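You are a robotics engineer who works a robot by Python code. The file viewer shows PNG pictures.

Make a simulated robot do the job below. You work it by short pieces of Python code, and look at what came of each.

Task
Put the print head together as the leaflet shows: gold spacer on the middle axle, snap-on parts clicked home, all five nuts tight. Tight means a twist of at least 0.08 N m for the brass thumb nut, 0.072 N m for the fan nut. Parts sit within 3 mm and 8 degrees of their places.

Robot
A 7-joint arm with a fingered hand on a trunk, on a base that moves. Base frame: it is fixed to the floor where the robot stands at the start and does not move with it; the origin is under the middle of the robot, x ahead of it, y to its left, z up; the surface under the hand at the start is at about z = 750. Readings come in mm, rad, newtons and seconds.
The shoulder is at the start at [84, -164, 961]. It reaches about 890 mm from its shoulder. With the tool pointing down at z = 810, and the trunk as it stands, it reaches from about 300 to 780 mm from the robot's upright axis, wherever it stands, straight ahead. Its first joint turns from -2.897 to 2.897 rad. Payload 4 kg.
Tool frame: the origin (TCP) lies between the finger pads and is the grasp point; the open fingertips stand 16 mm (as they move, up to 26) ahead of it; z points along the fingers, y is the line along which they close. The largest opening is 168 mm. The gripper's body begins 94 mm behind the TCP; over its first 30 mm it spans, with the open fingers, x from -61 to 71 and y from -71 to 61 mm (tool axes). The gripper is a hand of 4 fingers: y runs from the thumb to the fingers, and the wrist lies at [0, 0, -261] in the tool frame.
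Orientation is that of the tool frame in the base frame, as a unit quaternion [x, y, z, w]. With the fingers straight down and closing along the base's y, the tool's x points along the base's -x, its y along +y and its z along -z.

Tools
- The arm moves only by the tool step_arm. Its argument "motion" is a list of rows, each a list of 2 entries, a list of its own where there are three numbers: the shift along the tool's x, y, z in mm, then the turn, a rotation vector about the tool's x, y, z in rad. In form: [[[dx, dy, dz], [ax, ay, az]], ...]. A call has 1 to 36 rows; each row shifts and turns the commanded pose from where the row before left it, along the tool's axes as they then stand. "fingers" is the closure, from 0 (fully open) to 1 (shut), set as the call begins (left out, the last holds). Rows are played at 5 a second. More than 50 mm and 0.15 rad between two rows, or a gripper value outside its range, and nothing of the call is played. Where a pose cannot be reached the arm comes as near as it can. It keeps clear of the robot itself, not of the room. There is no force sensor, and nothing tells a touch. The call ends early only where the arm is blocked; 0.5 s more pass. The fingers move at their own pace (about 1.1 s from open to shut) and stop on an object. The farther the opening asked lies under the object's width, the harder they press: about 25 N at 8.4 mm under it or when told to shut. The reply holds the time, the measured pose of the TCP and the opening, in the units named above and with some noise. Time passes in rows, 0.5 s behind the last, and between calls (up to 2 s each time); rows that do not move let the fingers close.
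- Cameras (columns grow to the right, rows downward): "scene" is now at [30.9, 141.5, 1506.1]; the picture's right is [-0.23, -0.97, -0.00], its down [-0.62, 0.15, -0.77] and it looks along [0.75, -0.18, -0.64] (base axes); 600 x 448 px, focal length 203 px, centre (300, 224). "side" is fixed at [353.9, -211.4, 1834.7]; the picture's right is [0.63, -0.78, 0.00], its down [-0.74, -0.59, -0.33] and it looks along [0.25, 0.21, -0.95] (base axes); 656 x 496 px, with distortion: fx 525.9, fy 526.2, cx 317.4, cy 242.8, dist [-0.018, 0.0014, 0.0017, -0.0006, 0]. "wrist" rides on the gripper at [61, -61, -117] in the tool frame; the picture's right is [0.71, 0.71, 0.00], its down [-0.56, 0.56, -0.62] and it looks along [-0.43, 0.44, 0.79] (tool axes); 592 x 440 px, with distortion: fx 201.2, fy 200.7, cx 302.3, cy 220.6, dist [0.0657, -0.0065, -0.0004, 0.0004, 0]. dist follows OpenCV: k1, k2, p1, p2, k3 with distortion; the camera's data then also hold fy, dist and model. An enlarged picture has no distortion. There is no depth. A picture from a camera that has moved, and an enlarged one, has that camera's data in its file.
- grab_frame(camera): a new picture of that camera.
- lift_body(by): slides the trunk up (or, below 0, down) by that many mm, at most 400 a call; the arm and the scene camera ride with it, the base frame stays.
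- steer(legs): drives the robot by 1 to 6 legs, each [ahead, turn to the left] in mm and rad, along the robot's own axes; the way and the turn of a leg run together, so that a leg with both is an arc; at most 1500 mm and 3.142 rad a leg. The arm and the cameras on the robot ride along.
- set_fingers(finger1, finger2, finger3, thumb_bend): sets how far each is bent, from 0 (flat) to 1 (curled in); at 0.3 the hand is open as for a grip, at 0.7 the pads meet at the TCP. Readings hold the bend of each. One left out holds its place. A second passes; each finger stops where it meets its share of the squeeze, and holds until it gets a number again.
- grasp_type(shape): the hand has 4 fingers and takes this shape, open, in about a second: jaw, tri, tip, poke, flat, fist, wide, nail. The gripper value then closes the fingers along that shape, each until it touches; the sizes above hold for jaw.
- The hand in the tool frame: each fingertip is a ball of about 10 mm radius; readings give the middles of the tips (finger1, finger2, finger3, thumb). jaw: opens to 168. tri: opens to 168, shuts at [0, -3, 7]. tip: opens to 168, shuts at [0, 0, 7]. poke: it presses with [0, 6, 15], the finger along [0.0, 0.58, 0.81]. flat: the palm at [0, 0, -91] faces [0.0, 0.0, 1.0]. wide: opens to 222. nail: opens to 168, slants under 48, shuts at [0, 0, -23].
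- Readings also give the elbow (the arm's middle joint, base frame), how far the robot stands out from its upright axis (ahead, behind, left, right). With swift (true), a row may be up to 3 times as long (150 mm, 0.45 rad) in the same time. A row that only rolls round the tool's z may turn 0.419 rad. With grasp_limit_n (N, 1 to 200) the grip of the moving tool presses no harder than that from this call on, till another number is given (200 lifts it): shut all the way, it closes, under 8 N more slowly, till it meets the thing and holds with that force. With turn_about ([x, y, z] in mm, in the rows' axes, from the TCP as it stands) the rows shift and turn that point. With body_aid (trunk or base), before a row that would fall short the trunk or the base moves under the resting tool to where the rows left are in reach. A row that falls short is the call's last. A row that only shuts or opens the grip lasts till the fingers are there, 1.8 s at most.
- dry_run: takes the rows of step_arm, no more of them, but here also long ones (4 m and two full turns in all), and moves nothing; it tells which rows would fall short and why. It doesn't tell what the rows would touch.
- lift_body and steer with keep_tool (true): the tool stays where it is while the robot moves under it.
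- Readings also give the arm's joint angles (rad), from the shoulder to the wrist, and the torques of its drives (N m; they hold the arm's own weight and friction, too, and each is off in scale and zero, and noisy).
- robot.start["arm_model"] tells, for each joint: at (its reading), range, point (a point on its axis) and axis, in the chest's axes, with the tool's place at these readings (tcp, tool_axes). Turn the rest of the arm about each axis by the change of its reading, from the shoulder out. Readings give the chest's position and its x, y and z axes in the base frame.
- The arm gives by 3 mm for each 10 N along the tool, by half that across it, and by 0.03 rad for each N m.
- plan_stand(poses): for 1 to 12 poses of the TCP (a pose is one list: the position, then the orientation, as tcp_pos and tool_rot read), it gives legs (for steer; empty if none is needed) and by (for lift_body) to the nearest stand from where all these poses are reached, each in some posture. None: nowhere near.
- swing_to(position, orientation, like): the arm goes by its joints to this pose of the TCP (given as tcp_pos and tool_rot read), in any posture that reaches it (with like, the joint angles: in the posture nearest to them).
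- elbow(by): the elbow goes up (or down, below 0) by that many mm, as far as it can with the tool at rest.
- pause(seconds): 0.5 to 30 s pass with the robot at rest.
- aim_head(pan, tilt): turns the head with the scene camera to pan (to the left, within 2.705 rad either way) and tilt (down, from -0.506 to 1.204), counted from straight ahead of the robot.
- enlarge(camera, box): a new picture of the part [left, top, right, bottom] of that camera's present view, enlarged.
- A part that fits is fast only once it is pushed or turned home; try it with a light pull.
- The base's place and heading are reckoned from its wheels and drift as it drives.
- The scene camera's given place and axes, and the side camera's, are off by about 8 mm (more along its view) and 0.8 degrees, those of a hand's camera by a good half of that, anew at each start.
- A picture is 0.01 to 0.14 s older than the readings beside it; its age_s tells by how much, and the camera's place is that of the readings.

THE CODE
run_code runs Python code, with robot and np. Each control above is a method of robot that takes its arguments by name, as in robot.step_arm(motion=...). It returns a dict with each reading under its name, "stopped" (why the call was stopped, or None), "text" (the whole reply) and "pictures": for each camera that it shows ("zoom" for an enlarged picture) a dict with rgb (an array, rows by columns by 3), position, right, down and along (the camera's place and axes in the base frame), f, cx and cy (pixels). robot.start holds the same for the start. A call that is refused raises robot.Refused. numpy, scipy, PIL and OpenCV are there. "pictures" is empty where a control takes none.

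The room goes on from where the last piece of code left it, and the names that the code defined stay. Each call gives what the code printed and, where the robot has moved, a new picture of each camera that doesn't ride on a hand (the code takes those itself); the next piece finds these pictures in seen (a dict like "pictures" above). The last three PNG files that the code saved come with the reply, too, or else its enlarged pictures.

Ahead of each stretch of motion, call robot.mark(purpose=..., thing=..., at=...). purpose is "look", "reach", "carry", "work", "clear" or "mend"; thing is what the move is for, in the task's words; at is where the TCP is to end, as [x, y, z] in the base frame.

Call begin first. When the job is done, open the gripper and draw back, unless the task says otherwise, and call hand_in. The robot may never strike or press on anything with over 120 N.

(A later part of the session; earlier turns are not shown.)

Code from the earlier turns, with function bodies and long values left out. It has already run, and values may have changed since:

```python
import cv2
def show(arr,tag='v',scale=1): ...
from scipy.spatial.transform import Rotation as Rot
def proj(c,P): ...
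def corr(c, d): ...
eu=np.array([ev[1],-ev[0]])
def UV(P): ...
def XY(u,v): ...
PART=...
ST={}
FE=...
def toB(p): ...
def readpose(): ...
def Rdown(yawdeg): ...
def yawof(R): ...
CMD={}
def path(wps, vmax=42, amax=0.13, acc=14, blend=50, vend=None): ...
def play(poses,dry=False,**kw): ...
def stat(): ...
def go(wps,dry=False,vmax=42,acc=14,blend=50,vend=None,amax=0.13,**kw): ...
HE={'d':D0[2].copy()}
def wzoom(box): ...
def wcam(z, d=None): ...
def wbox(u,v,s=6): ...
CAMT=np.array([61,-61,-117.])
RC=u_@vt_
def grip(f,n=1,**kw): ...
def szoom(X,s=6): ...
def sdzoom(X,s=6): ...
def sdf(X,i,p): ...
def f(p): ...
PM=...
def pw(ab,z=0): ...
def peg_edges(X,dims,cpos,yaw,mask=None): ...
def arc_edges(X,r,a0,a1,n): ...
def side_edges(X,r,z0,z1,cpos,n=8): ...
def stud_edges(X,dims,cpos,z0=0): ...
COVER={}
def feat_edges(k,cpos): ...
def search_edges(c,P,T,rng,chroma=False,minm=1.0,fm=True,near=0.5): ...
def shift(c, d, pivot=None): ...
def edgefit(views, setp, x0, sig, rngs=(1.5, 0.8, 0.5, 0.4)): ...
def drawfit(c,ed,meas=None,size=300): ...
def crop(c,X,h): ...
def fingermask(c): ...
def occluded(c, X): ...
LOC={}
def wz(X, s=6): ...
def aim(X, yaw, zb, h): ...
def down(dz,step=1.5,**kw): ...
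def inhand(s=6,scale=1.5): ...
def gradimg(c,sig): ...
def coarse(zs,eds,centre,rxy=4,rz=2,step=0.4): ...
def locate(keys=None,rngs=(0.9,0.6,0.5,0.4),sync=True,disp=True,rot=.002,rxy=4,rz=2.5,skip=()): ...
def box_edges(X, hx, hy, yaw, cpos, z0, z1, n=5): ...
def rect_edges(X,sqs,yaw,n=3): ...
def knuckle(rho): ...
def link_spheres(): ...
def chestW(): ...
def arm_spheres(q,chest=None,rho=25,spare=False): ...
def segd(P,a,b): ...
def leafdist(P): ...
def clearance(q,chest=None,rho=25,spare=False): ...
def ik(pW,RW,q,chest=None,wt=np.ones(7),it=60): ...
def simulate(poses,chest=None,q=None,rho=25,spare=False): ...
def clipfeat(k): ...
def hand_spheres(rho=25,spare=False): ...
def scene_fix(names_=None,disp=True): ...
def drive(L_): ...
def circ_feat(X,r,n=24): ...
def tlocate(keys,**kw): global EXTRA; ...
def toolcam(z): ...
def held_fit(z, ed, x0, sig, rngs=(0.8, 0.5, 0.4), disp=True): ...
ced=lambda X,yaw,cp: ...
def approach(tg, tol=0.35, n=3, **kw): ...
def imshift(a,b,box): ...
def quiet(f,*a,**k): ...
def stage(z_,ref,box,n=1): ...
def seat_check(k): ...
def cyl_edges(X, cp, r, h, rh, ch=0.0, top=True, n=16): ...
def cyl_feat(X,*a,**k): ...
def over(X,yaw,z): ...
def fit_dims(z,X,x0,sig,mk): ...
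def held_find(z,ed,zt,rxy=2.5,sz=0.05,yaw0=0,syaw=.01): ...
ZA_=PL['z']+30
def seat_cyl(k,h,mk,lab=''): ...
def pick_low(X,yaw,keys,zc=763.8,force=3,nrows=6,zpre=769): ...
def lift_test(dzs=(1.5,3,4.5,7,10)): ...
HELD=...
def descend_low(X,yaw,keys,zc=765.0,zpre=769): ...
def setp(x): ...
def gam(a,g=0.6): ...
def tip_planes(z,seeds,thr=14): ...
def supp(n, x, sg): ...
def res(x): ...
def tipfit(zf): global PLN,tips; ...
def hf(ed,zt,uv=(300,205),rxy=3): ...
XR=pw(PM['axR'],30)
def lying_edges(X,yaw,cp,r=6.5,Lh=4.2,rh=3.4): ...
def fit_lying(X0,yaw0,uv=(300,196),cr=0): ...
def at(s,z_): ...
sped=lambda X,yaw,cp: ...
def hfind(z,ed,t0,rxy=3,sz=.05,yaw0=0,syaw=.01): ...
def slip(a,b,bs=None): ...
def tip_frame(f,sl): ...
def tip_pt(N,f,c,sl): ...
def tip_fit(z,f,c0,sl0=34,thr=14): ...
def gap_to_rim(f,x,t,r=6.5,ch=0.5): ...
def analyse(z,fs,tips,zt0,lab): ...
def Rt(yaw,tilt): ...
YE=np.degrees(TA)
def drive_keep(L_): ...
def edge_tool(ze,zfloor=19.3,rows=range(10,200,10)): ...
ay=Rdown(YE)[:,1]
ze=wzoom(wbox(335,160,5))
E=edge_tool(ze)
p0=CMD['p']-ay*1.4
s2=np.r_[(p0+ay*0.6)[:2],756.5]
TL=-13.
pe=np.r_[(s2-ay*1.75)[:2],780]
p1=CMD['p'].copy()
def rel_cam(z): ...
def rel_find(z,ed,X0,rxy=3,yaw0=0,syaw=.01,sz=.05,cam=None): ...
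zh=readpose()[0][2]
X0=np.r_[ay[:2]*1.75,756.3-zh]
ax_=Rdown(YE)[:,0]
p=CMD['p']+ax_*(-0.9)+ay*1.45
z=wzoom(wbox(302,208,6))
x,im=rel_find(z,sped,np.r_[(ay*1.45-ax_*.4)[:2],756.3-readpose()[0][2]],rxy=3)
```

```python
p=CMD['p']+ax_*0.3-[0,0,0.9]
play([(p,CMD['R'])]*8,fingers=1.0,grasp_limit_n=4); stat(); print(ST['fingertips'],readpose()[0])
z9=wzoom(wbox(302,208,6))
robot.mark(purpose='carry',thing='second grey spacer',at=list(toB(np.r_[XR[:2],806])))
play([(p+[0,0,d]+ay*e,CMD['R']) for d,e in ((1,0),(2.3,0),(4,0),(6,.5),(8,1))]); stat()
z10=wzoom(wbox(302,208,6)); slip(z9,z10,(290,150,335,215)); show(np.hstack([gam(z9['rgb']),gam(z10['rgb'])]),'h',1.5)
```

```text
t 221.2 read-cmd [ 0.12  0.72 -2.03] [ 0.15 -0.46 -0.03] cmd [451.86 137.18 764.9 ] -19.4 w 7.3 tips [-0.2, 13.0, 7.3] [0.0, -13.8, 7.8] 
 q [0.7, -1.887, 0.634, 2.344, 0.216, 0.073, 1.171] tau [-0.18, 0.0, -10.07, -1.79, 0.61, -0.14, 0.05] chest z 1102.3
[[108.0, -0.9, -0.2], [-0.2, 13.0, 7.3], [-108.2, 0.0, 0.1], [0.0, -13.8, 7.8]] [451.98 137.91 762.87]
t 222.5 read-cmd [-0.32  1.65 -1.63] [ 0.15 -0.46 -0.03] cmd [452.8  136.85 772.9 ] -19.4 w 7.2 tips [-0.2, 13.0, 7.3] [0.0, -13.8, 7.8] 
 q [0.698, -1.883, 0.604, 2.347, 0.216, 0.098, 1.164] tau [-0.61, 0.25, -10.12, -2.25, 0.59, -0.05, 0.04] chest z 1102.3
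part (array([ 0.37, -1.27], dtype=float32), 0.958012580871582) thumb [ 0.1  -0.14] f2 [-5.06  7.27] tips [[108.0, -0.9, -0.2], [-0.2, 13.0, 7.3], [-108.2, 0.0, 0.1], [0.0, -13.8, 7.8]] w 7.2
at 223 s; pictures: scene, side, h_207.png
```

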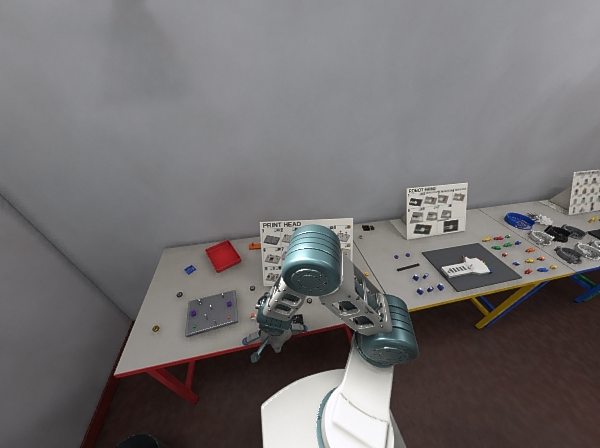

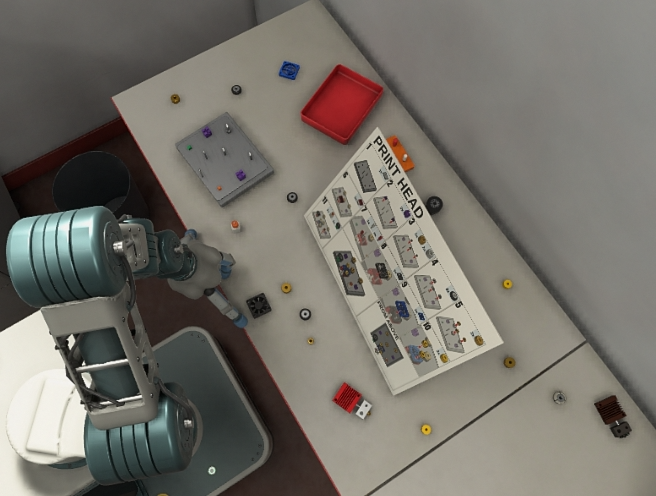

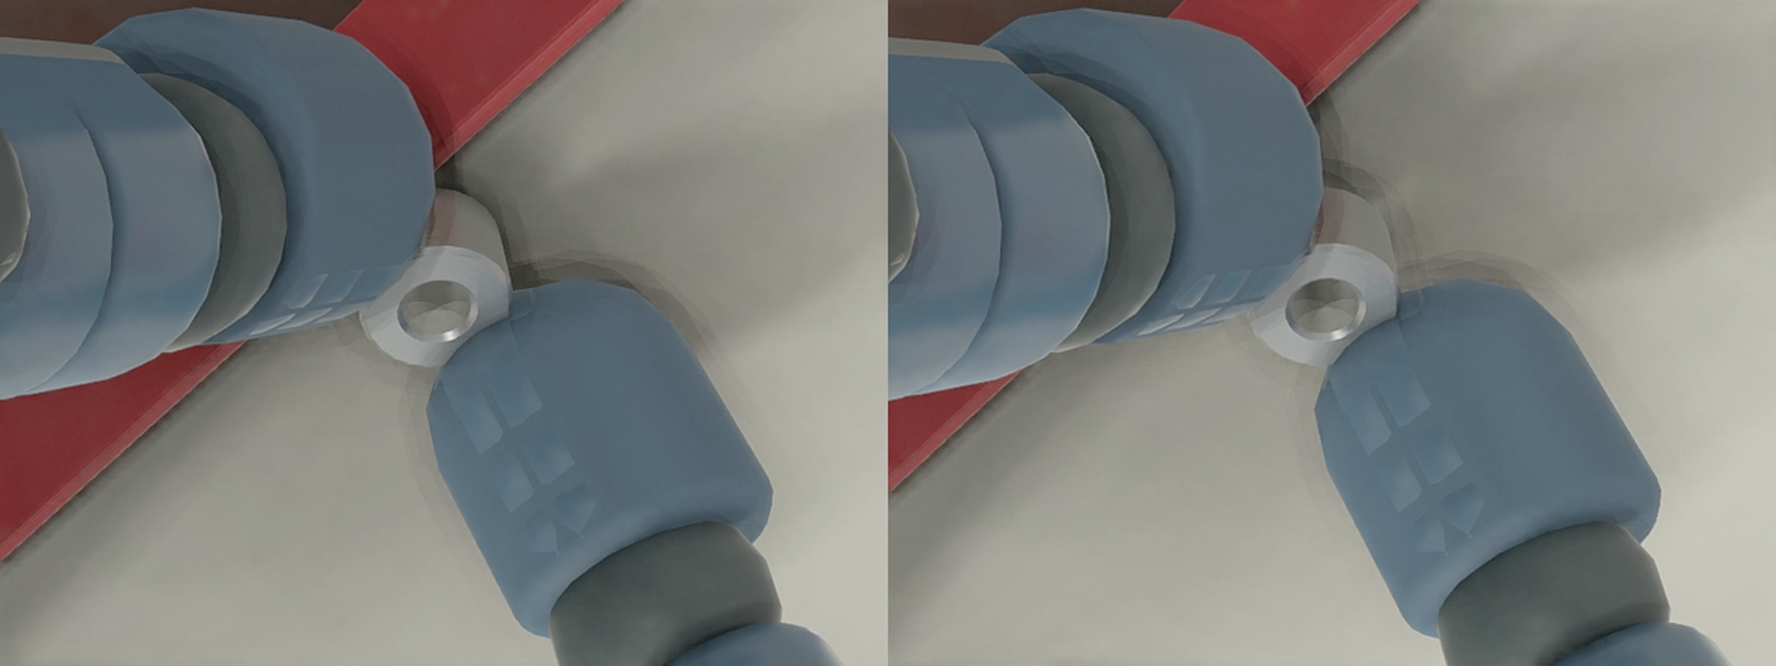

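```python
def got(wps,tilt,dry=False,vmax=42,acc=14,blend=50,vend=None,amax=0.13,**kw):
    ps=[(p,Rt(yawof(R),tilt)) for p,R in path(wps,vmax=vmax,acc=acc,blend=blend,vend=vend,amax=amax)]
    r=play(ps,dry=dry,**kw)
    if not dry: stat()
    return r
x,im=rel_find(z10,sped,np.r_[(ay*2.0)[:2],-6.75],rxy=2); OFF=x[:3].copy()
tgp=np.r_[XR[:2]-OFF[:2],ZA_+5+9-OFF[2]]; print(tgp)
p0=CMD['p'].copy(); CMD['p']=0.5*p0+0.5*readpose()[0]; p0=CMD['p'].copy()
got([(p0+ay*25+[0,0,25],YE),(np.r_[XY(440,335)[:2],842],YE),(np.r_[tgp[:2],838],YE),(tgp,YE)],TL,vmax=30,acc=5,blend=30,vend=3)
z11=wzoom(wbox(302,208,6)); slip(z10,z11,(290,165,335,215))
LOC['bias']=np.zeros(3); p,R=locate(sync=False); print('off',p-tgp); show(np.hstack([gam(z11['rgb']),gam(im)]),'h',1.5)
```

```text
rel [ 1.3  -0.12 -6.75  0.  ] along tool [0.32 1.27 6.75] n 22 rms 0.75
[701.03 260.66 824.55]
t 226.3 read-cmd [-0.52 -1.99  0.58] [ 0.15 -0.46 -0.03] cmd [701.03 260.66 824.55] -19.4 w 7.3 tips [-0.2, 13.0, 7.3] [0.0, -13.8, 7.8] 
 q [0.213, -1.176, 0.866, 1.44, 0.248, 0.686, 0.801] tau [0.14, -0.64, -15.77, -4.92, 0.32, -0.3, 0.03] chest z 1101.7
part (array([-0.73, -0.78], dtype=float32), 0.8639607429504395) thumb [-8.72 -0.77] f2 [-0.87 -0.14] tips [[108.1, -0.1, -0.4], [-0.2, 13.0, 7.3], [-108.2, 0.0, 0.1], [0.0, -13.8, 7.8]] w 7.3
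sight [700.71 258.85 824.47] yaw -19.53 tilt [12.62 -4.23] | -cmd [-0.32 -1.81 -0.08] -0.14 | -read [ 0.19  0.18 -0.66] 
   fix [-0.83  0.12  0.05  0.08 -0.06 -0.03] sd [0.19 0.15 0.08] {'axM': 35, 'axL': 24, 'axR': 17, 'stB': 34, 'pegO': 30} rms 0.5
off [-0.32 -1.81 -0.08]
at 226 s; pictures: scene, side, loc_208.png, h_209.png
```

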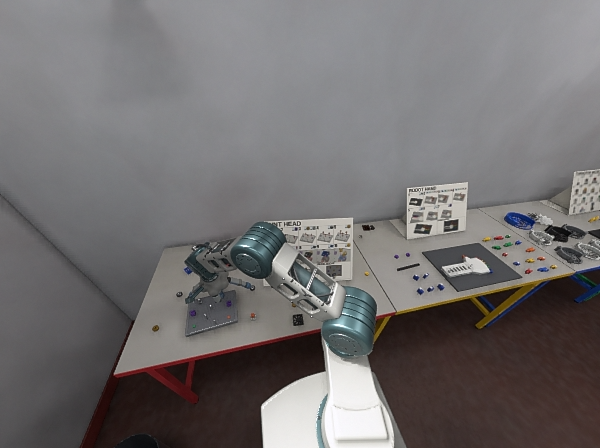

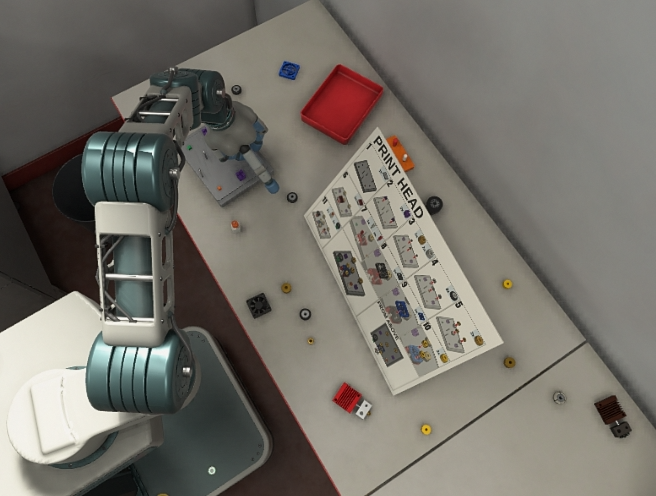

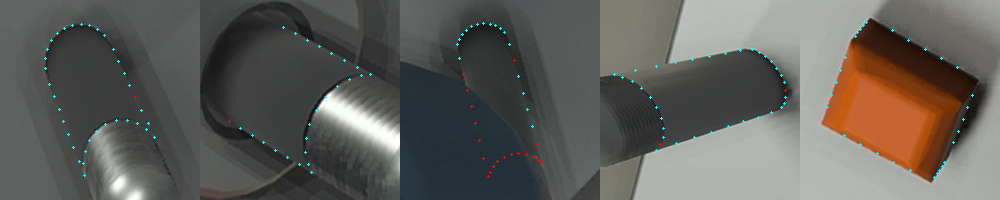

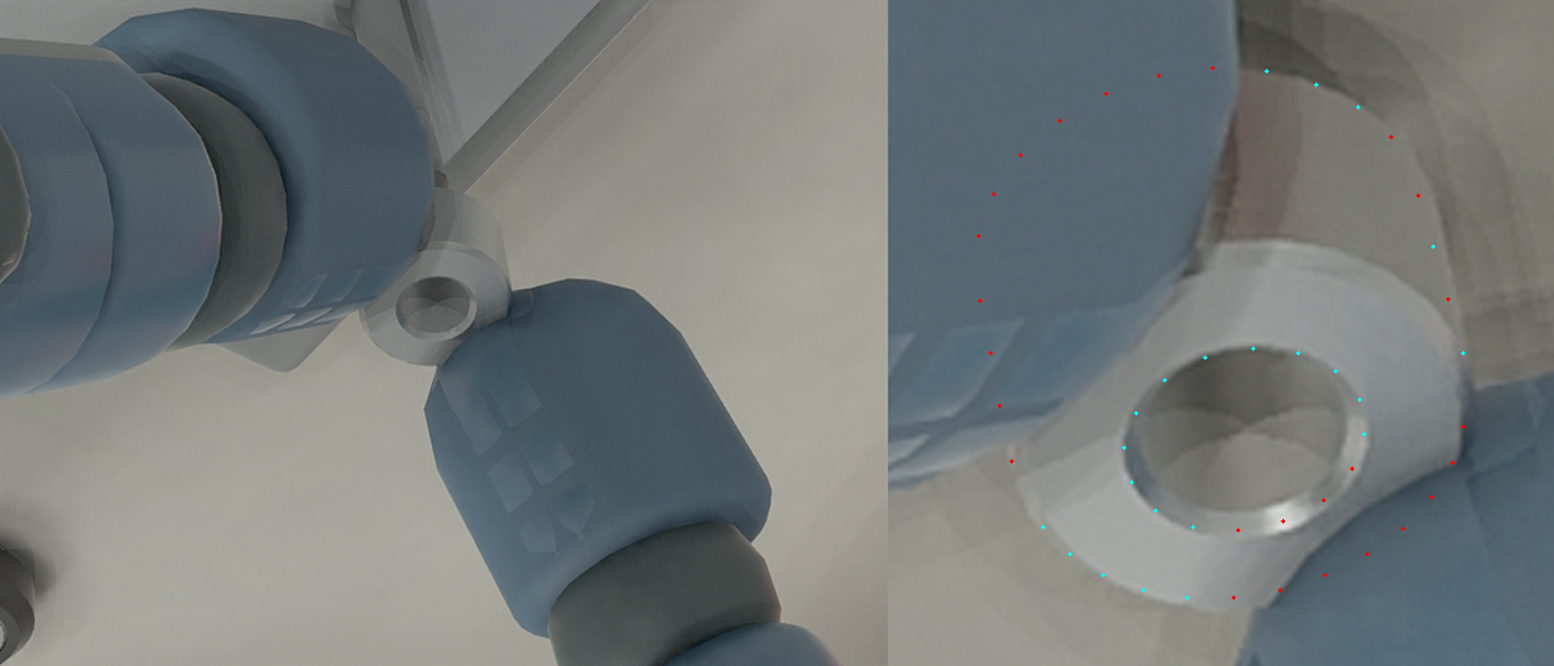

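```python
def tilted(ed):
    def e(X,yaw,cp,rv):
        Rv=Rot.from_rotvec(np.radians([rv[0],rv[1],0])).as_matrix(); P,T,M=ed(X,yaw,X+Rv.T@(cp-X)); return X+(P-X)@Rv.T,T@Rv.T,M
    return e
def rel_fit(z,ed,X0,yaw0=0,syaw=.01,sz=.05,st=3,cam=None,rngs=(.6,.45,.35,.3),rv0=(0,0)):
    c=cam or rel_cam(z); st_={}; et=tilted(ed)
    def setp(x): st_['x']=x
    e=lambda cp: et(st_['x'][:3],st_['x'][3],cp,st_['x'][4:6])
    x,s,meas=edgefit([((lambda x:c),e,False)],setp,np.r_[X0,yaw0,rv0],np.array([1,1,sz,syaw,st,st]),rngs=rngs)
    print('rel',x.round(2),'n',meas[0][2].sum(),'rms',np.sqrt(np.mean(s.fun[6:]**2)).round(2)); return x,drawfit(c,e,meas[0],444)
ims=[]
for zz in (z9,z11):
    x,im=rel_fit(zz,sped,np.array([1.55,-.3,-6.75])); ims.append(gam(im))
show(np.hstack(ims),'h',1.6)
```

```text
rel [ 1.47 -0.33 -6.75 -0.   -0.5  -3.64] n 24 rms 0.35
rel [ 1.22 -0.14 -6.75 -0.   -2.52 -7.58] n 26 rms 0.7
at 226 s; pictures: h_210.png
```

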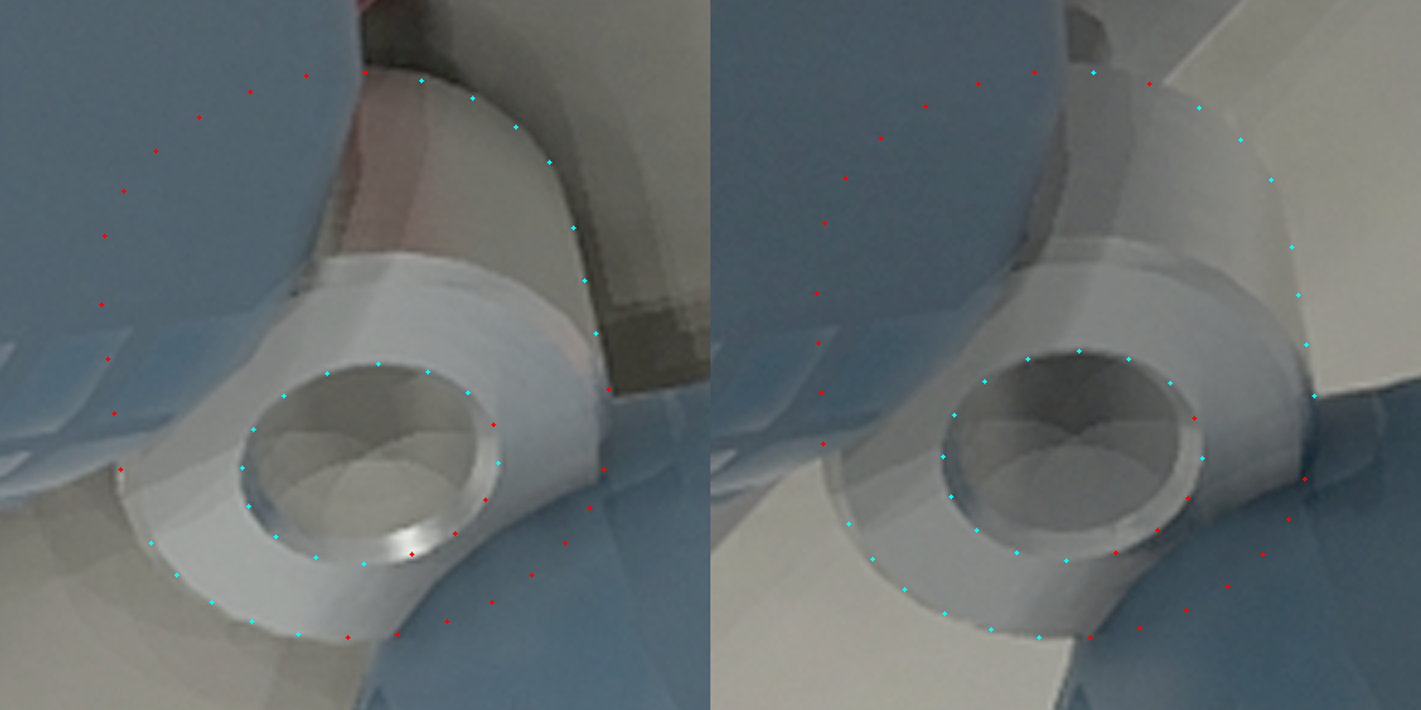

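```python
def held_from_rel(x,h):
    R=CMD['R']; Rv=Rot.from_rotvec(np.radians([x[4],x[5],0])).as_matrix(); HELD.update(top=R.T@x[:3],axis=R.T@Rv[:,2],h=h,xdir=R.T@Rv@np.array([np.cos(np.radians(x[3])),np.sin(np.radians(x[3])),0]))
def upright(k=1.0):
    a=CMD['R']@HELD['axis']; rv=np.cross(a,[0,0,1.]); return Rot.from_rotvec(rv/max(np.linalg.norm(rv),1e-9)*np.arcsin(np.linalg.norm(rv))*k).as_matrix()@CMD['R']
def pose_for(X,zb,R): return np.r_[X[:2],zb]-R@(HELD['top']-HELD['axis']*HELD['h'])
def slerp_to(p,R,n,ease=True):
    p0,R0=CMD['p'],CMD['R']; rv=Rot.from_matrix(R@R0.T).as_rotvec(); ks=np.arange(1,n+1)/n
    if ease: ks=0.5*ks+0.5*(1-np.cos(np.pi*ks))/2
    return [(p0+(p-p0)*k,Rot.from_rotvec(rv*k).as_matrix()@R0) for k in ks]
def bottom_now(): return LOC['p']+LOC['R']@(HELD['top']-HELD['axis']*HELD['h'])
held_from_rel(x,9); Rn=upright(0.8); print(bottom_now()-XR)
CMD['p']=LOC['p'].copy(); play(slerp_to(pose_for(XR,ZA_+1.8,Rn),Rn,4)); stat()
z12=wzoom(wbox(302,208,6)); slip(z11,z12,(290,165,335,215))
p,R=locate(sync=False,disp=False); print('bottom - axle top',bottom_now()-XR); show(gam(z12['rgb']),'h',1.5)
```

```text
[ 0.91 -2.21  5.03]
t 227.5 read-cmd [ 0.32 -0.05  0.49] [ 0.2  -0.27 -0.2 ] cmd [701.59 260.52 821.44] -19.4 w 7.3 tips [-0.2, 13.0, 7.3] [0.0, -13.8, 7.8] 
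 q [0.173, -1.066, 0.904, 1.351, 0.134, 0.808, 0.803] tau [0.27, -0.4, -15.86, -4.97, 0.16, -0.2, 0.06] chest z 1101.7
part (array([ 0.01, -0.09], dtype=float32), 0.984835684299469) thumb [ 6.92 16.03] f2 [ 0.02 -0.02] tips [[108.1, -0.1, -0.4], [-0.2, 13.0, 7.3], [-108.2, 0.0, 0.1], [0.0, -13.8, 7.8]] w 7.3
sight [701.28 260.64 821.88] yaw -19.61 tilt [ 6.52 -2.22] | -cmd [-0.31  0.11  0.44] -0.24 | -read [-0.63  0.16 -0.05] 
   fix [-0.19  0.25 -0.49 -0.03  0.09 -0.06] sd [0.17 0.14 0.08] {'axM': 36, 'axL': 24, 'axR': 15, 'stA': 36, 'stB': 36, 'pegO': 28, 'clipR': 11} rms 0.61
bottom - axle top [-0.22  0.14  2.24]
at 228 s; pictures: scene, side, loc_211.png, h_212.png
```

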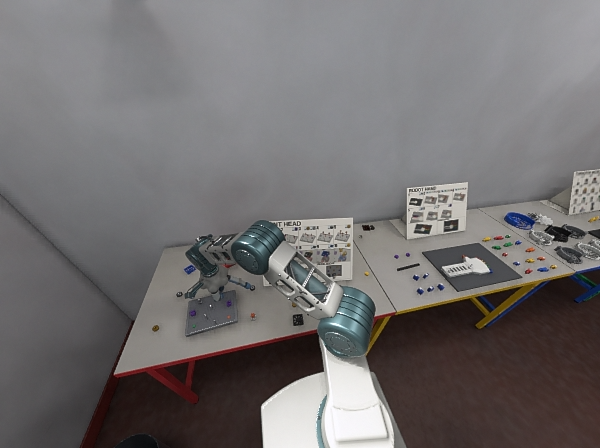

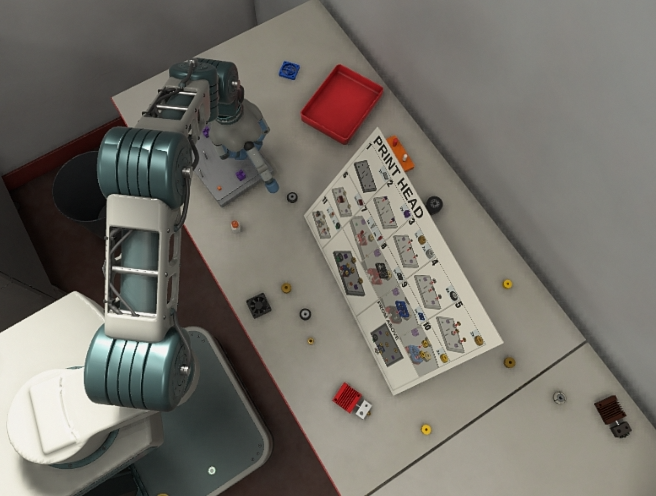

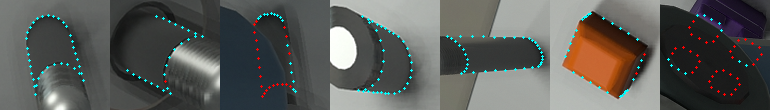

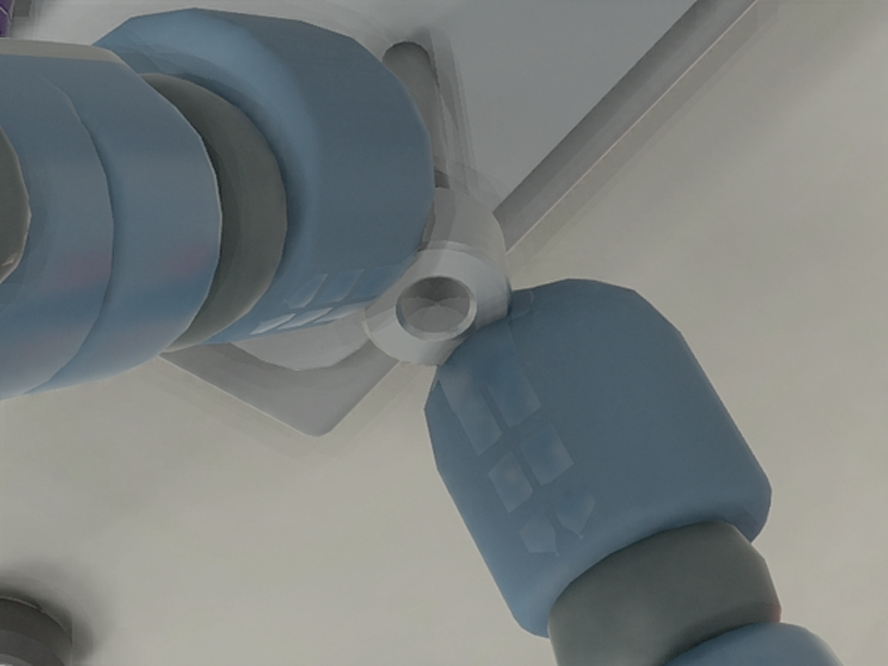

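```python
CMD['p']=LOC['p'].copy(); p=pose_for(XR,ZA_,CMD['R'])
play([(p-[0,0,d],CMD['R']) for d in (-.8,1,3,5.5,8.5)]); stat()
z13=wzoom(wbox(302,208,6)); slip(z12,z13,(290,165,335,215)); show(gam(z13['rgb']),'h',1.5)
```

```text
t 228.8 read-cmd [ 0.32 -0.04 -0.31] [ 0.1  -0.34 -0.2 ] cmd [701.59 260.52 811.14] -19.4 w 7.4 tips [-0.2, 13.0, 7.3] [0.0, -13.8, 7.8] 
 q [0.168, -1.059, 0.929, 1.346, 0.133, 0.787, 0.805] tau [-0.49, -1.04, -16.08, -5.04, -0.19, -0.25, 0.0] chest z 1101.7
part (array([-0.68,  0.72], dtype=float32), 0.8584066033363342) thumb [-0.11 -0.11] f2 [-0.1   0.08] tips [[108.1, -0.1, -0.4], [-0.2, 13.0, 7.3], [-108.2, 0.0, 0.1], [0.0, -13.8, 7.8]] w 7.4
at 229 s; pictures: scene, side, h_213.png
```

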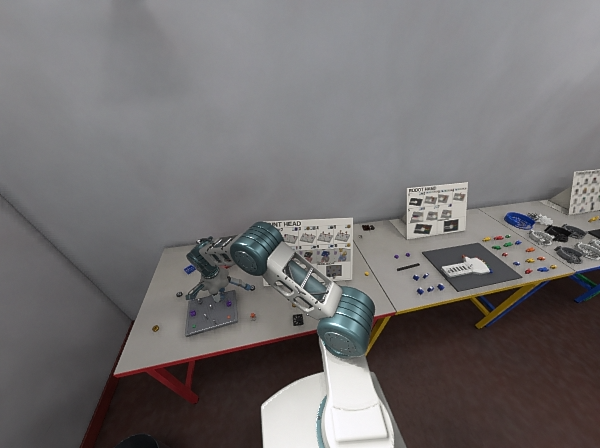

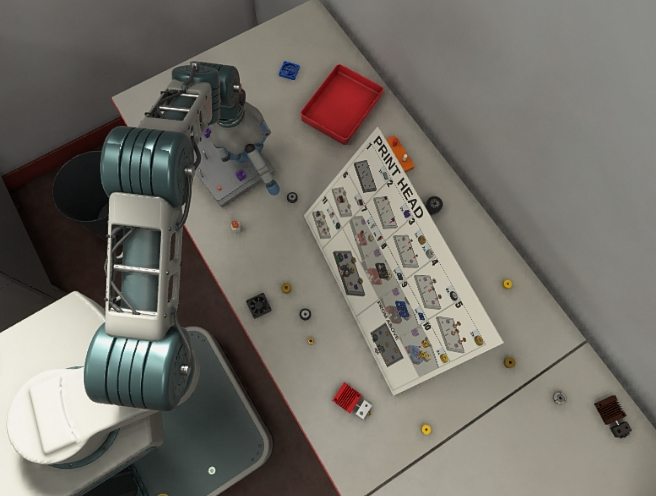

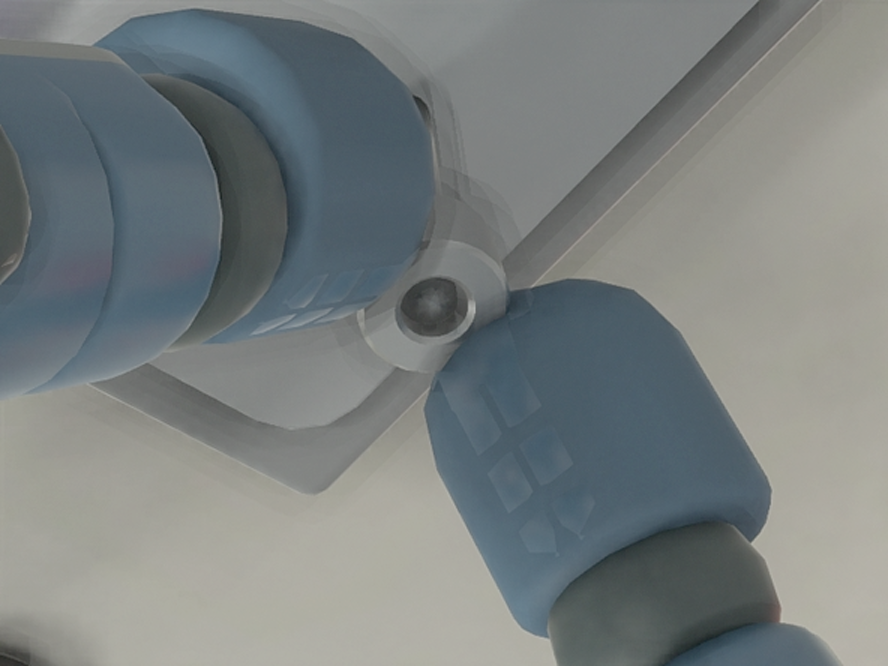

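```python
p=CMD['p'].copy()
play([(p-[0,0,d],CMD['R']) for d in (3,7,10)]); stat()
robot.mark(purpose='clear',thing='second grey spacer',at=list(toB(p+[0,0,30])))
play([(p-[0,0,10],CMD['R'])]*2+[(p+[0,0,d],CMD['R']) for d in (-6,4,16,26)],fingers=0.8,grasp_limit_n=25); stat()
COVER['axR']=9; COVER['axL']=9
p_,R_=locate(sync=False,disp=False)
x,im=seat_cyl('axR',9,lambda X,cp:sped(X,0,cp)); 
g=np.array(PART['gold'][:3]) if 'gold' in PART else None; print(PART['gold'])
a=szoom(np.array([473.5,-96,755]),6); b=sdzoom(np.array([473.5,-96,755]),6)
show(np.hstack([gam(im),cv2.resize(gam(a['rgb'][174:274,250:350]),(500,500),interpolation=cv2.INTER_CUBIC),cv2.resize(gam(b['rgb'][190:300,273:383]),(500,500),interpolation=cv2.INTER_CUBIC)]),'s')
```

```text
t 229.7 read-cmd [0.32 1.77 1.  ] [ 0.1  -0.34 -0.2 ] cmd [701.59 260.52 801.14] -19.4 w 7.4 tips [0.2, 13.7, 7.2] [-0.4, -13.0, 7.1] 
 q [0.168, -1.059, 0.948, 1.349, 0.129, 0.764, 0.81] tau [-0.97, -1.62, -15.73, -4.58, -0.39, -0.06, 0.07] chest z 1101.7
t 232.1 read-cmd [ 1.12 -1.66 -0.01] [ 0.1  -0.34 -0.2 ] cmd [701.59 260.52 837.14] -19.4 w 34.4 tips [-0.1, 26.1, 5.8] [0.1, -26.0, 7.6] 
 q [0.168, -1.058, 0.867, 1.36, 0.138, 0.834, 0.794] tau [-0.78, 0.31, -15.31, -5.5, 0.21, -0.03, -0.02] chest z 1101.7
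sight [702.21 259.08 836.95] yaw -19.66 tilt [ 6.56 -2.19] | -cmd [ 0.62 -1.44 -0.19] -0.3 | -read [-0.5   0.22 -0.18] 
   fix [ 0.51  0.2  -0.42 -0.02  0.01  0.01] sd [0.18 0.17 0.09] {'axM': 35, 'axL': 23, 'axR': 22, 'stA': 35, 'stB': 36, 'pegO': 26} rms 0.63
 axR seat offset [-0.18 -0.03  1.02] n 41 rms 0.71
[473.47 -96.01 756.75]
at 232 s; pictures: scene, side, loc_214.png, s_215.png
```

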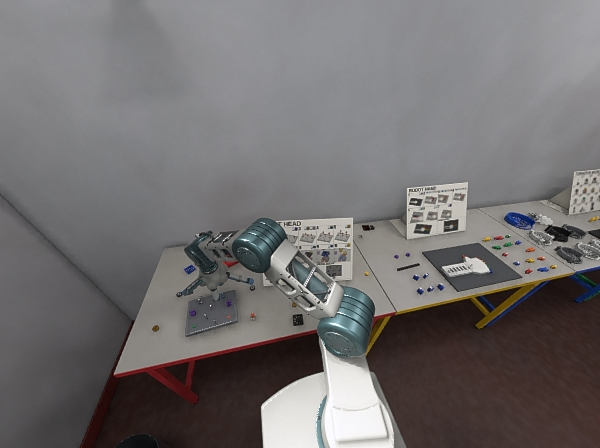

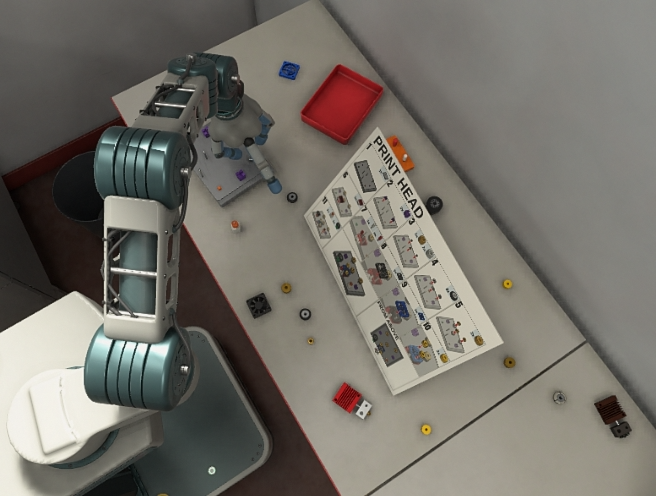

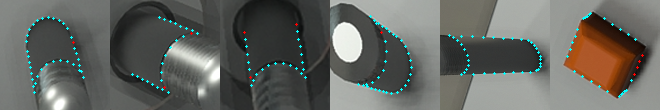

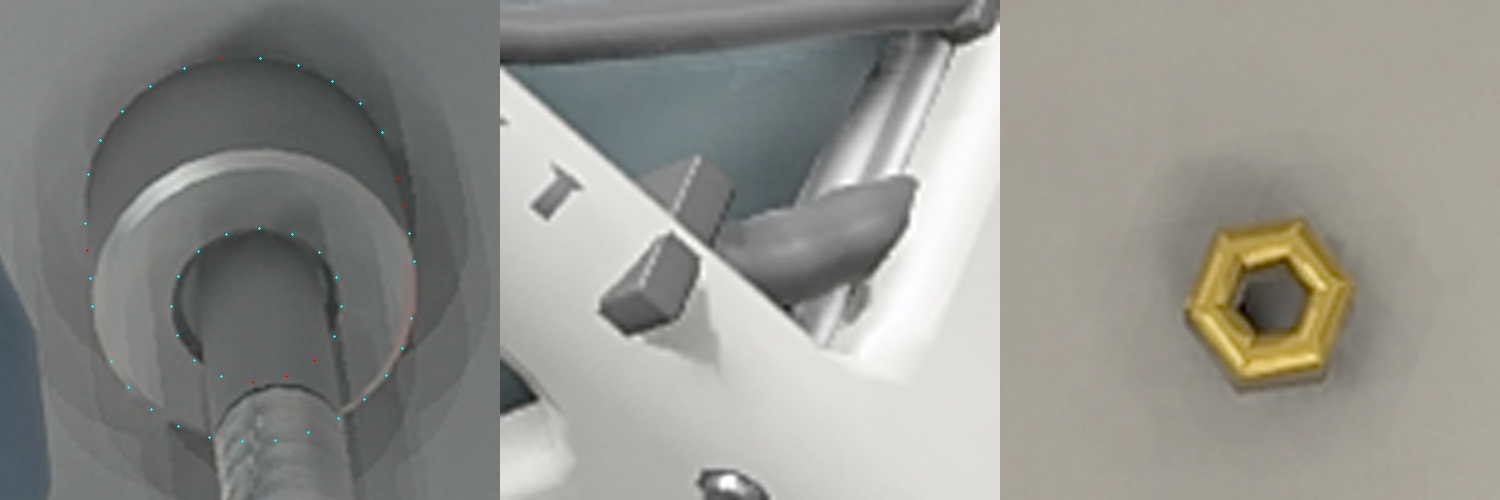

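```python
def fit_on(k,h0,r0,rh0,ch=0.5):
    X=pw(PM[k],0); z=wz(X+[0,0,h0/2]); st_={}
    def setp(x): st_['x']=x
    e=lambda cp: cyl_edges(X+[st_['x'][0],st_['x'][1],st_['x'][2]],cp,st_['x'][3],st_['x'][2]-st_['x'][5],st_['x'][4],ch)
    x,s,meas=edgefit([((lambda x:z),e,False)],setp,np.array([0,0,h0,r0,rh0,0]),np.array([.1,.1,2,.3,.3,2]),rngs=(1.2,.7,.5,.35)); print(k,'dx dy top r rh bottom',x.round(2),np.sqrt(np.mean(s.fun**2)).round(2)); return gam(drawfit(z,e,meas[0],500))
show(np.hstack([fit_on('axR',9.8,6.5,3.4),fit_on('axL',9.5,6.5,3.4)]),'s',1.5)
print(UV(PART['gold']),UV(PART['wheel3']),UV(PART['wheel2']),UV(PART['wheel1']),[ (k,UV(FE[k]).round()) for k in ('hotA','hotB','hotH','hotT')])
```

```text
axR dx dy top r rh bottom [-0.16 -0.04 10.08  6.44  3.4   0.79] 0.72
axL dx dy top r rh bottom [-0.01  0.12  8.65  6.37  3.39 -0.74] 0.83
[478.49  66.6 ] [497.32 118.85] [609.31 357.72] [640.84 671.04] [('hotA', array([460., -56.])), ('hotB', array([502., -73.])), ('hotH', array([ 489., -104.])), ('hotT', array([504., -97.]))]
at 232 s; pictures: s_216.png
```

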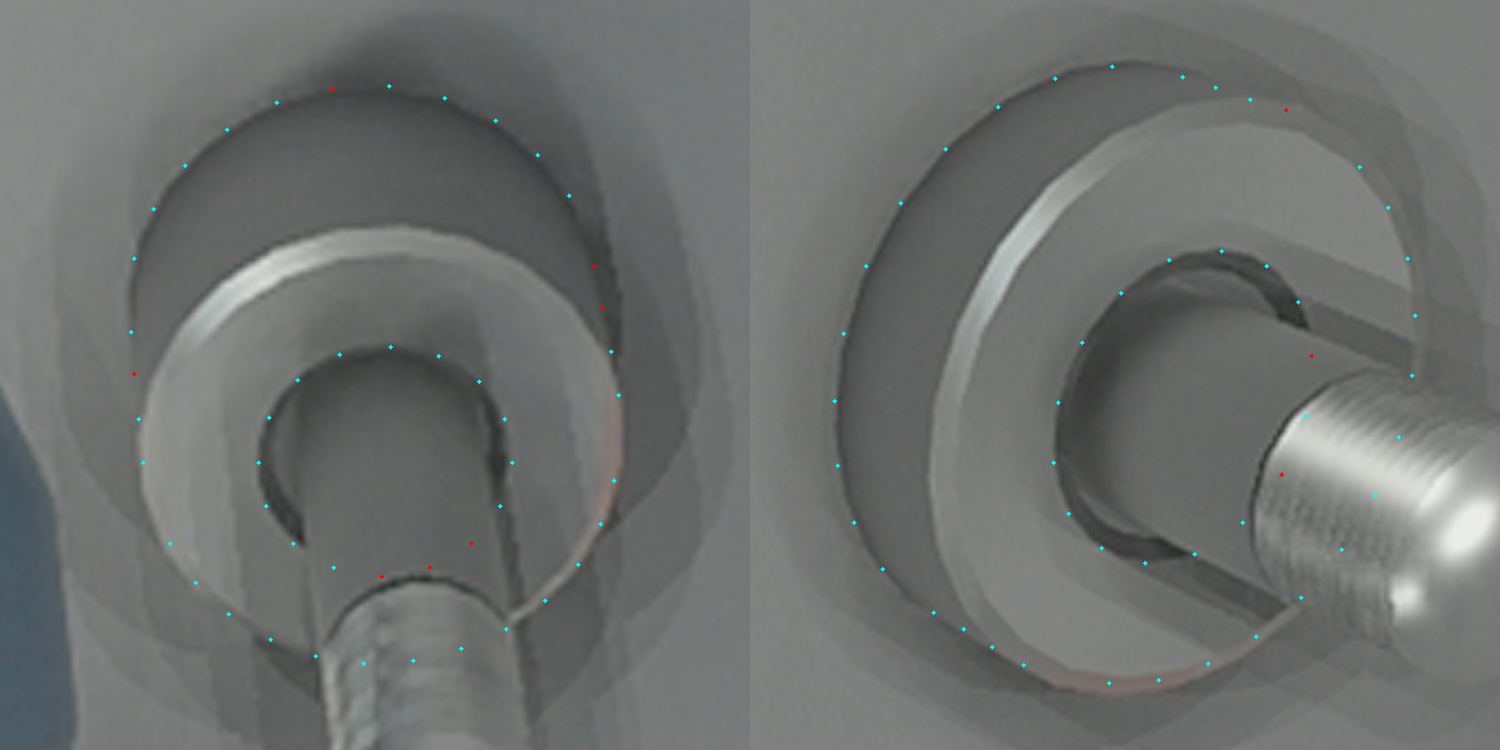

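```python
YG=-14.; G0=np.array(PART['gold'],float); XM=pw(PM['axM'],30)
cp,cR=chestW(); e3=np.r_[eu,0]
for back in (60,90,120):
    ch=(cp-e3*back,cR); print('back',back)
    ps=[(np.r_[XY(540,300)[:2],850],Rt(YG,0)),(np.r_[G0[:2],768],Rt(YG,0)),(np.r_[XY(380,85)[:2],768],Rt(YG,0)),(np.r_[XY(377,85)[:2],762],Rt(YG,-15)),(np.r_[XY(420,200)[:2],840],Rt(YG,-15)),(np.r_[XM[:2],825],Rt(15.9,-10))]
    simulate(ps[:4],chest=ch,spare=True); simulate(ps,chest=ch,spare=True)
```

```text
back 60
sim: end q [ 1.13 -1.52  0.6   2.47  0.08 -0.18  0.31] err 0.0 min clearance (arm-leaf, arm-wall, hand-leaf, hand-wall) [156. 369.  40. 351.] at end [283. 599. 145. 525.]
sim: end q [ 0.14 -1.01  0.95  1.26  0.06  0.76  0.22] err 0.0 min clearance (arm-leaf, arm-wall, hand-leaf, hand-wall) [156. 369.  40. 351.] at end [233. 400. 108. 353.]
back 90
sim: end q [ 1.1  -1.44  0.62  2.38  0.07 -0.12  0.25] err 0.0 min clearance (arm-leaf, arm-wall, hand-leaf, hand-wall) [157. 370.  40. 351.] at end [285. 601. 145. 525.]
sim: end q [ 0.09 -0.91  1.01  1.16  0.05  0.81  0.17] err 0.0 min clearance (arm-leaf, arm-wall, hand-leaf, hand-wall) [157. 370.  40. 351.] at end [233. 402. 108. 353.]
back 120
sim: end q [ 1.06 -1.36  0.65  2.29  0.05 -0.06  0.21] err 0.0 min clearance (arm-leaf, arm-wall, hand-leaf, hand-wall) [159. 372.  40. 351.] at end [287. 604. 145. 525.]
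sim: end q [ 0.03 -0.8   1.07  1.03  0.04  0.87  0.12] err 0.0 min clearance (arm-leaf, arm-wall, hand-leaf, hand-wall) [159. 372.  40. 351.] at end [233. 404. 108. 353.]
at 232 s; pictures: none, as the robot has not moved
```

```python
def gof(wps,dry=False,vmax=42,acc=14,blend=50,vend=None,amax=0.13,**kw):
    # wps: (pos,yaw,tilt about tool x); the tilt is spread along the way
    ps=path([(w[0],w[1]) for w in wps],vmax=vmax,acc=acc,blend=blend,vend=vend,amax=amax)
    R0=CMD['R']; dv=Rot.from_matrix(Rdown(yawof(R0)).T@R0).as_rotvec(); t1=np.array([np.radians(wps[-1][2]),0,0])
    P=np.array([CMD['p']]+[p for p,_ in ps]); s=np.cumsum(np.linalg.norm(np.diff(P,axis=0),axis=1)+1e-6); s=np.clip(s/s[-1]/0.85,0,1)
    r=play([(p,R@Rot.from_rotvec(dv+(t1-dv)*k).as_matrix()) for (p,R),k in zip(ps,s)],dry=dry,**kw)
    if not dry: stat()
    return r
robot.mark(purpose='reach',thing='gold spacer',at=list(toB(np.r_[G0[:2],769])))
CMD['p']=0.5*(CMD['p']+LOC['p'])
gof([(np.r_[XY(500,330)[:2],850],YE,0),(np.r_[G0[:2],815],YG,0),(np.r_[G0[:2],792],YG,0)],fingers=0.86,vend=5)
r=drive_keep(-105)
def hex_edges(X,yaw,cp,af=5.6,h=9.3,ah=2.9,ch=0.6):
    P=[];T=[];d=cp-X
    for k in range(6):
        a=np.radians(yaw+60*k); n=np.array([np.cos(a),np.sin(a),0]); t=np.array([-n[1],n[0],0]); vis=d@n>af
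        for s in(-.6,0,.6):
            P.append(X+n*(af-.3*ch*(not vis))+t*s*af*.577-[0,0,h-.3 if vis else .6*ch]); T.append(t)
        a2=np.radians(yaw+60*k+60); vis2=d@np.array([np.cos(a2),np.sin(a2),0])>af
        if vis!=vis2:
            for zz in np.linspace(-h+1.2,-1.5,4): P.append(X+n*af+t*(af*.577-.1)+[0,0,zz]); T.append([0,0,1.])
    return np.array(P),np.array(T,float),np.ones(len(P),bool)
z=wzoom(wbox(300,192,6)); x,im=rel_find(z,hex_edges,np.r_[0,0,756.5-readpose()[0][2]],rxy=6,yaw0=-14,syaw=5); show(np.hstack([gam(z['rgb']),gam(im)]),'h',1.5)
```

```text
t 235.4 read-cmd [-0.89  3.52 -2.34] [ 0.03 -0.17  0.02] cmd [473.47 -96.01 792.  ] -14.0 w 23.7 tips [-0.8, 21.1, 7.0] [0.0, -21.6, 7.2] 
 q [1.042, -1.253, 0.576, 2.159, 0.0, 0.401, 0.126] tau [-0.05, -0.18, -11.09, -2.85, 0.04, -0.04, 0.01] chest z 1101.3
tool moved [-5.69  4.81 -2.54] -0.14567823722771855
base [-37.7, 166.2, -0.335] [-89.1  140.81]
t 238.3 read-cmd [0. 0. 0.] [ 0.03 -0.17  0.  ] cmd [467.77 -91.2  789.46] -14.1 w 23.7 tips [-0.8, 21.1, 7.0] [0.0, -21.6, 7.2] 
 q [0.88, -1.009, 0.756, 1.782, 0.0, 0.602, 0.045] tau [-0.06, -0.42, -13.45, -3.73, 0.05, -0.08, 0.04] chest z 1101.5
rel [  6.14  -2.86 -32.96 -11.5 ] along tool [-1.28  6.65 32.96] n 26 rms 0.6
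at 238 s; pictures: scene, side, h_217.png
```

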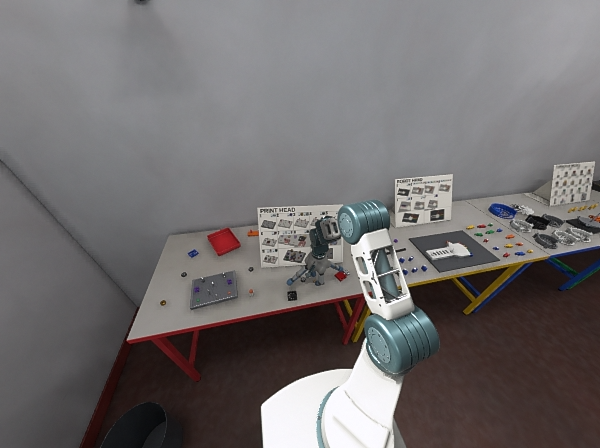

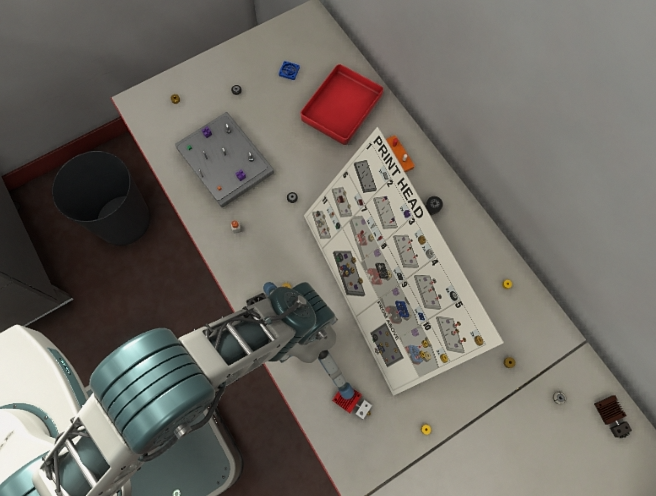

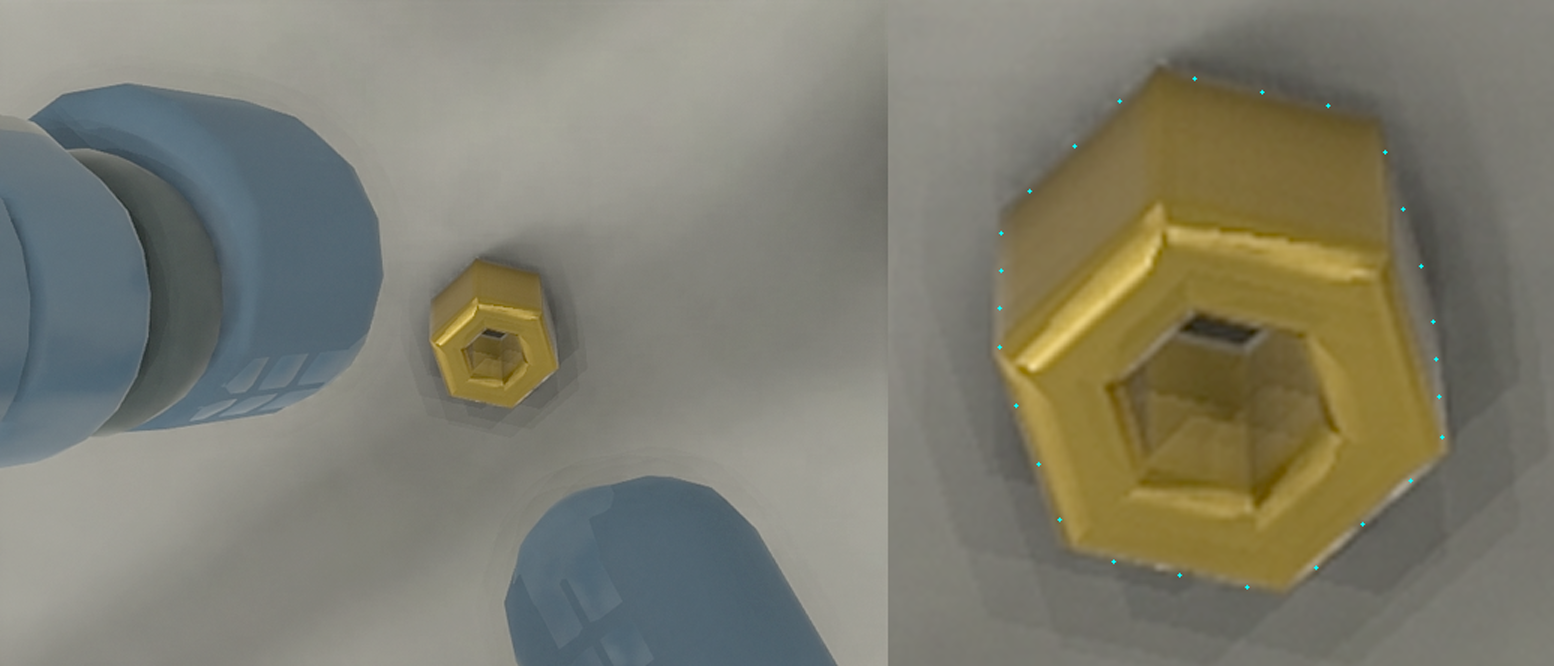

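```python
YG=-12.; G1=CMD['p']+x[:3]; gx,gy=Rdown(YG)[:,0],Rdown(YG)[:,1]
pt=np.r_[(G1+gx*.3+gy*.2)[:2],768.6]
go([(np.r_[pt[:2],779],YG),(pt,YG)],vmax=8,acc=5,blend=5,vend=2.5); print(readpose()[0])
z=wzoom(wbox(300,205,6)); x,im=rel_find(z,hex_edges,np.r_[0,0,756.5-readpose()[0][2]],rxy=3,yaw0=-11.5,syaw=5); show(np.hstack([gam(z['rgb']),gam(im)]),'h',1.2)
```

```text
t 239.6 read-cmd [ 0.11 -0.56  0.45] [-0.03 -0.08 -0.27] cmd [474.17 -93.81 768.6 ] -12.0 w 23.7 tips [-0.8, 21.1, 7.0] [0.0, -21.6, 7.2] 
 q [0.86, -0.983, 0.827, 1.737, 0.0, 0.576, 0.002] tau [-0.46, -0.25, -13.84, -3.74, 0.07, -0.04, 0.06] chest z 1099.7
[474.28 -94.37 769.05]
rel [ -1.7   -0.16 -12.56 -13.08] along tool [-0.51 -1.63 12.56] n 25 rms 0.81
at 240 s; pictures: scene, side, h_218.png
```

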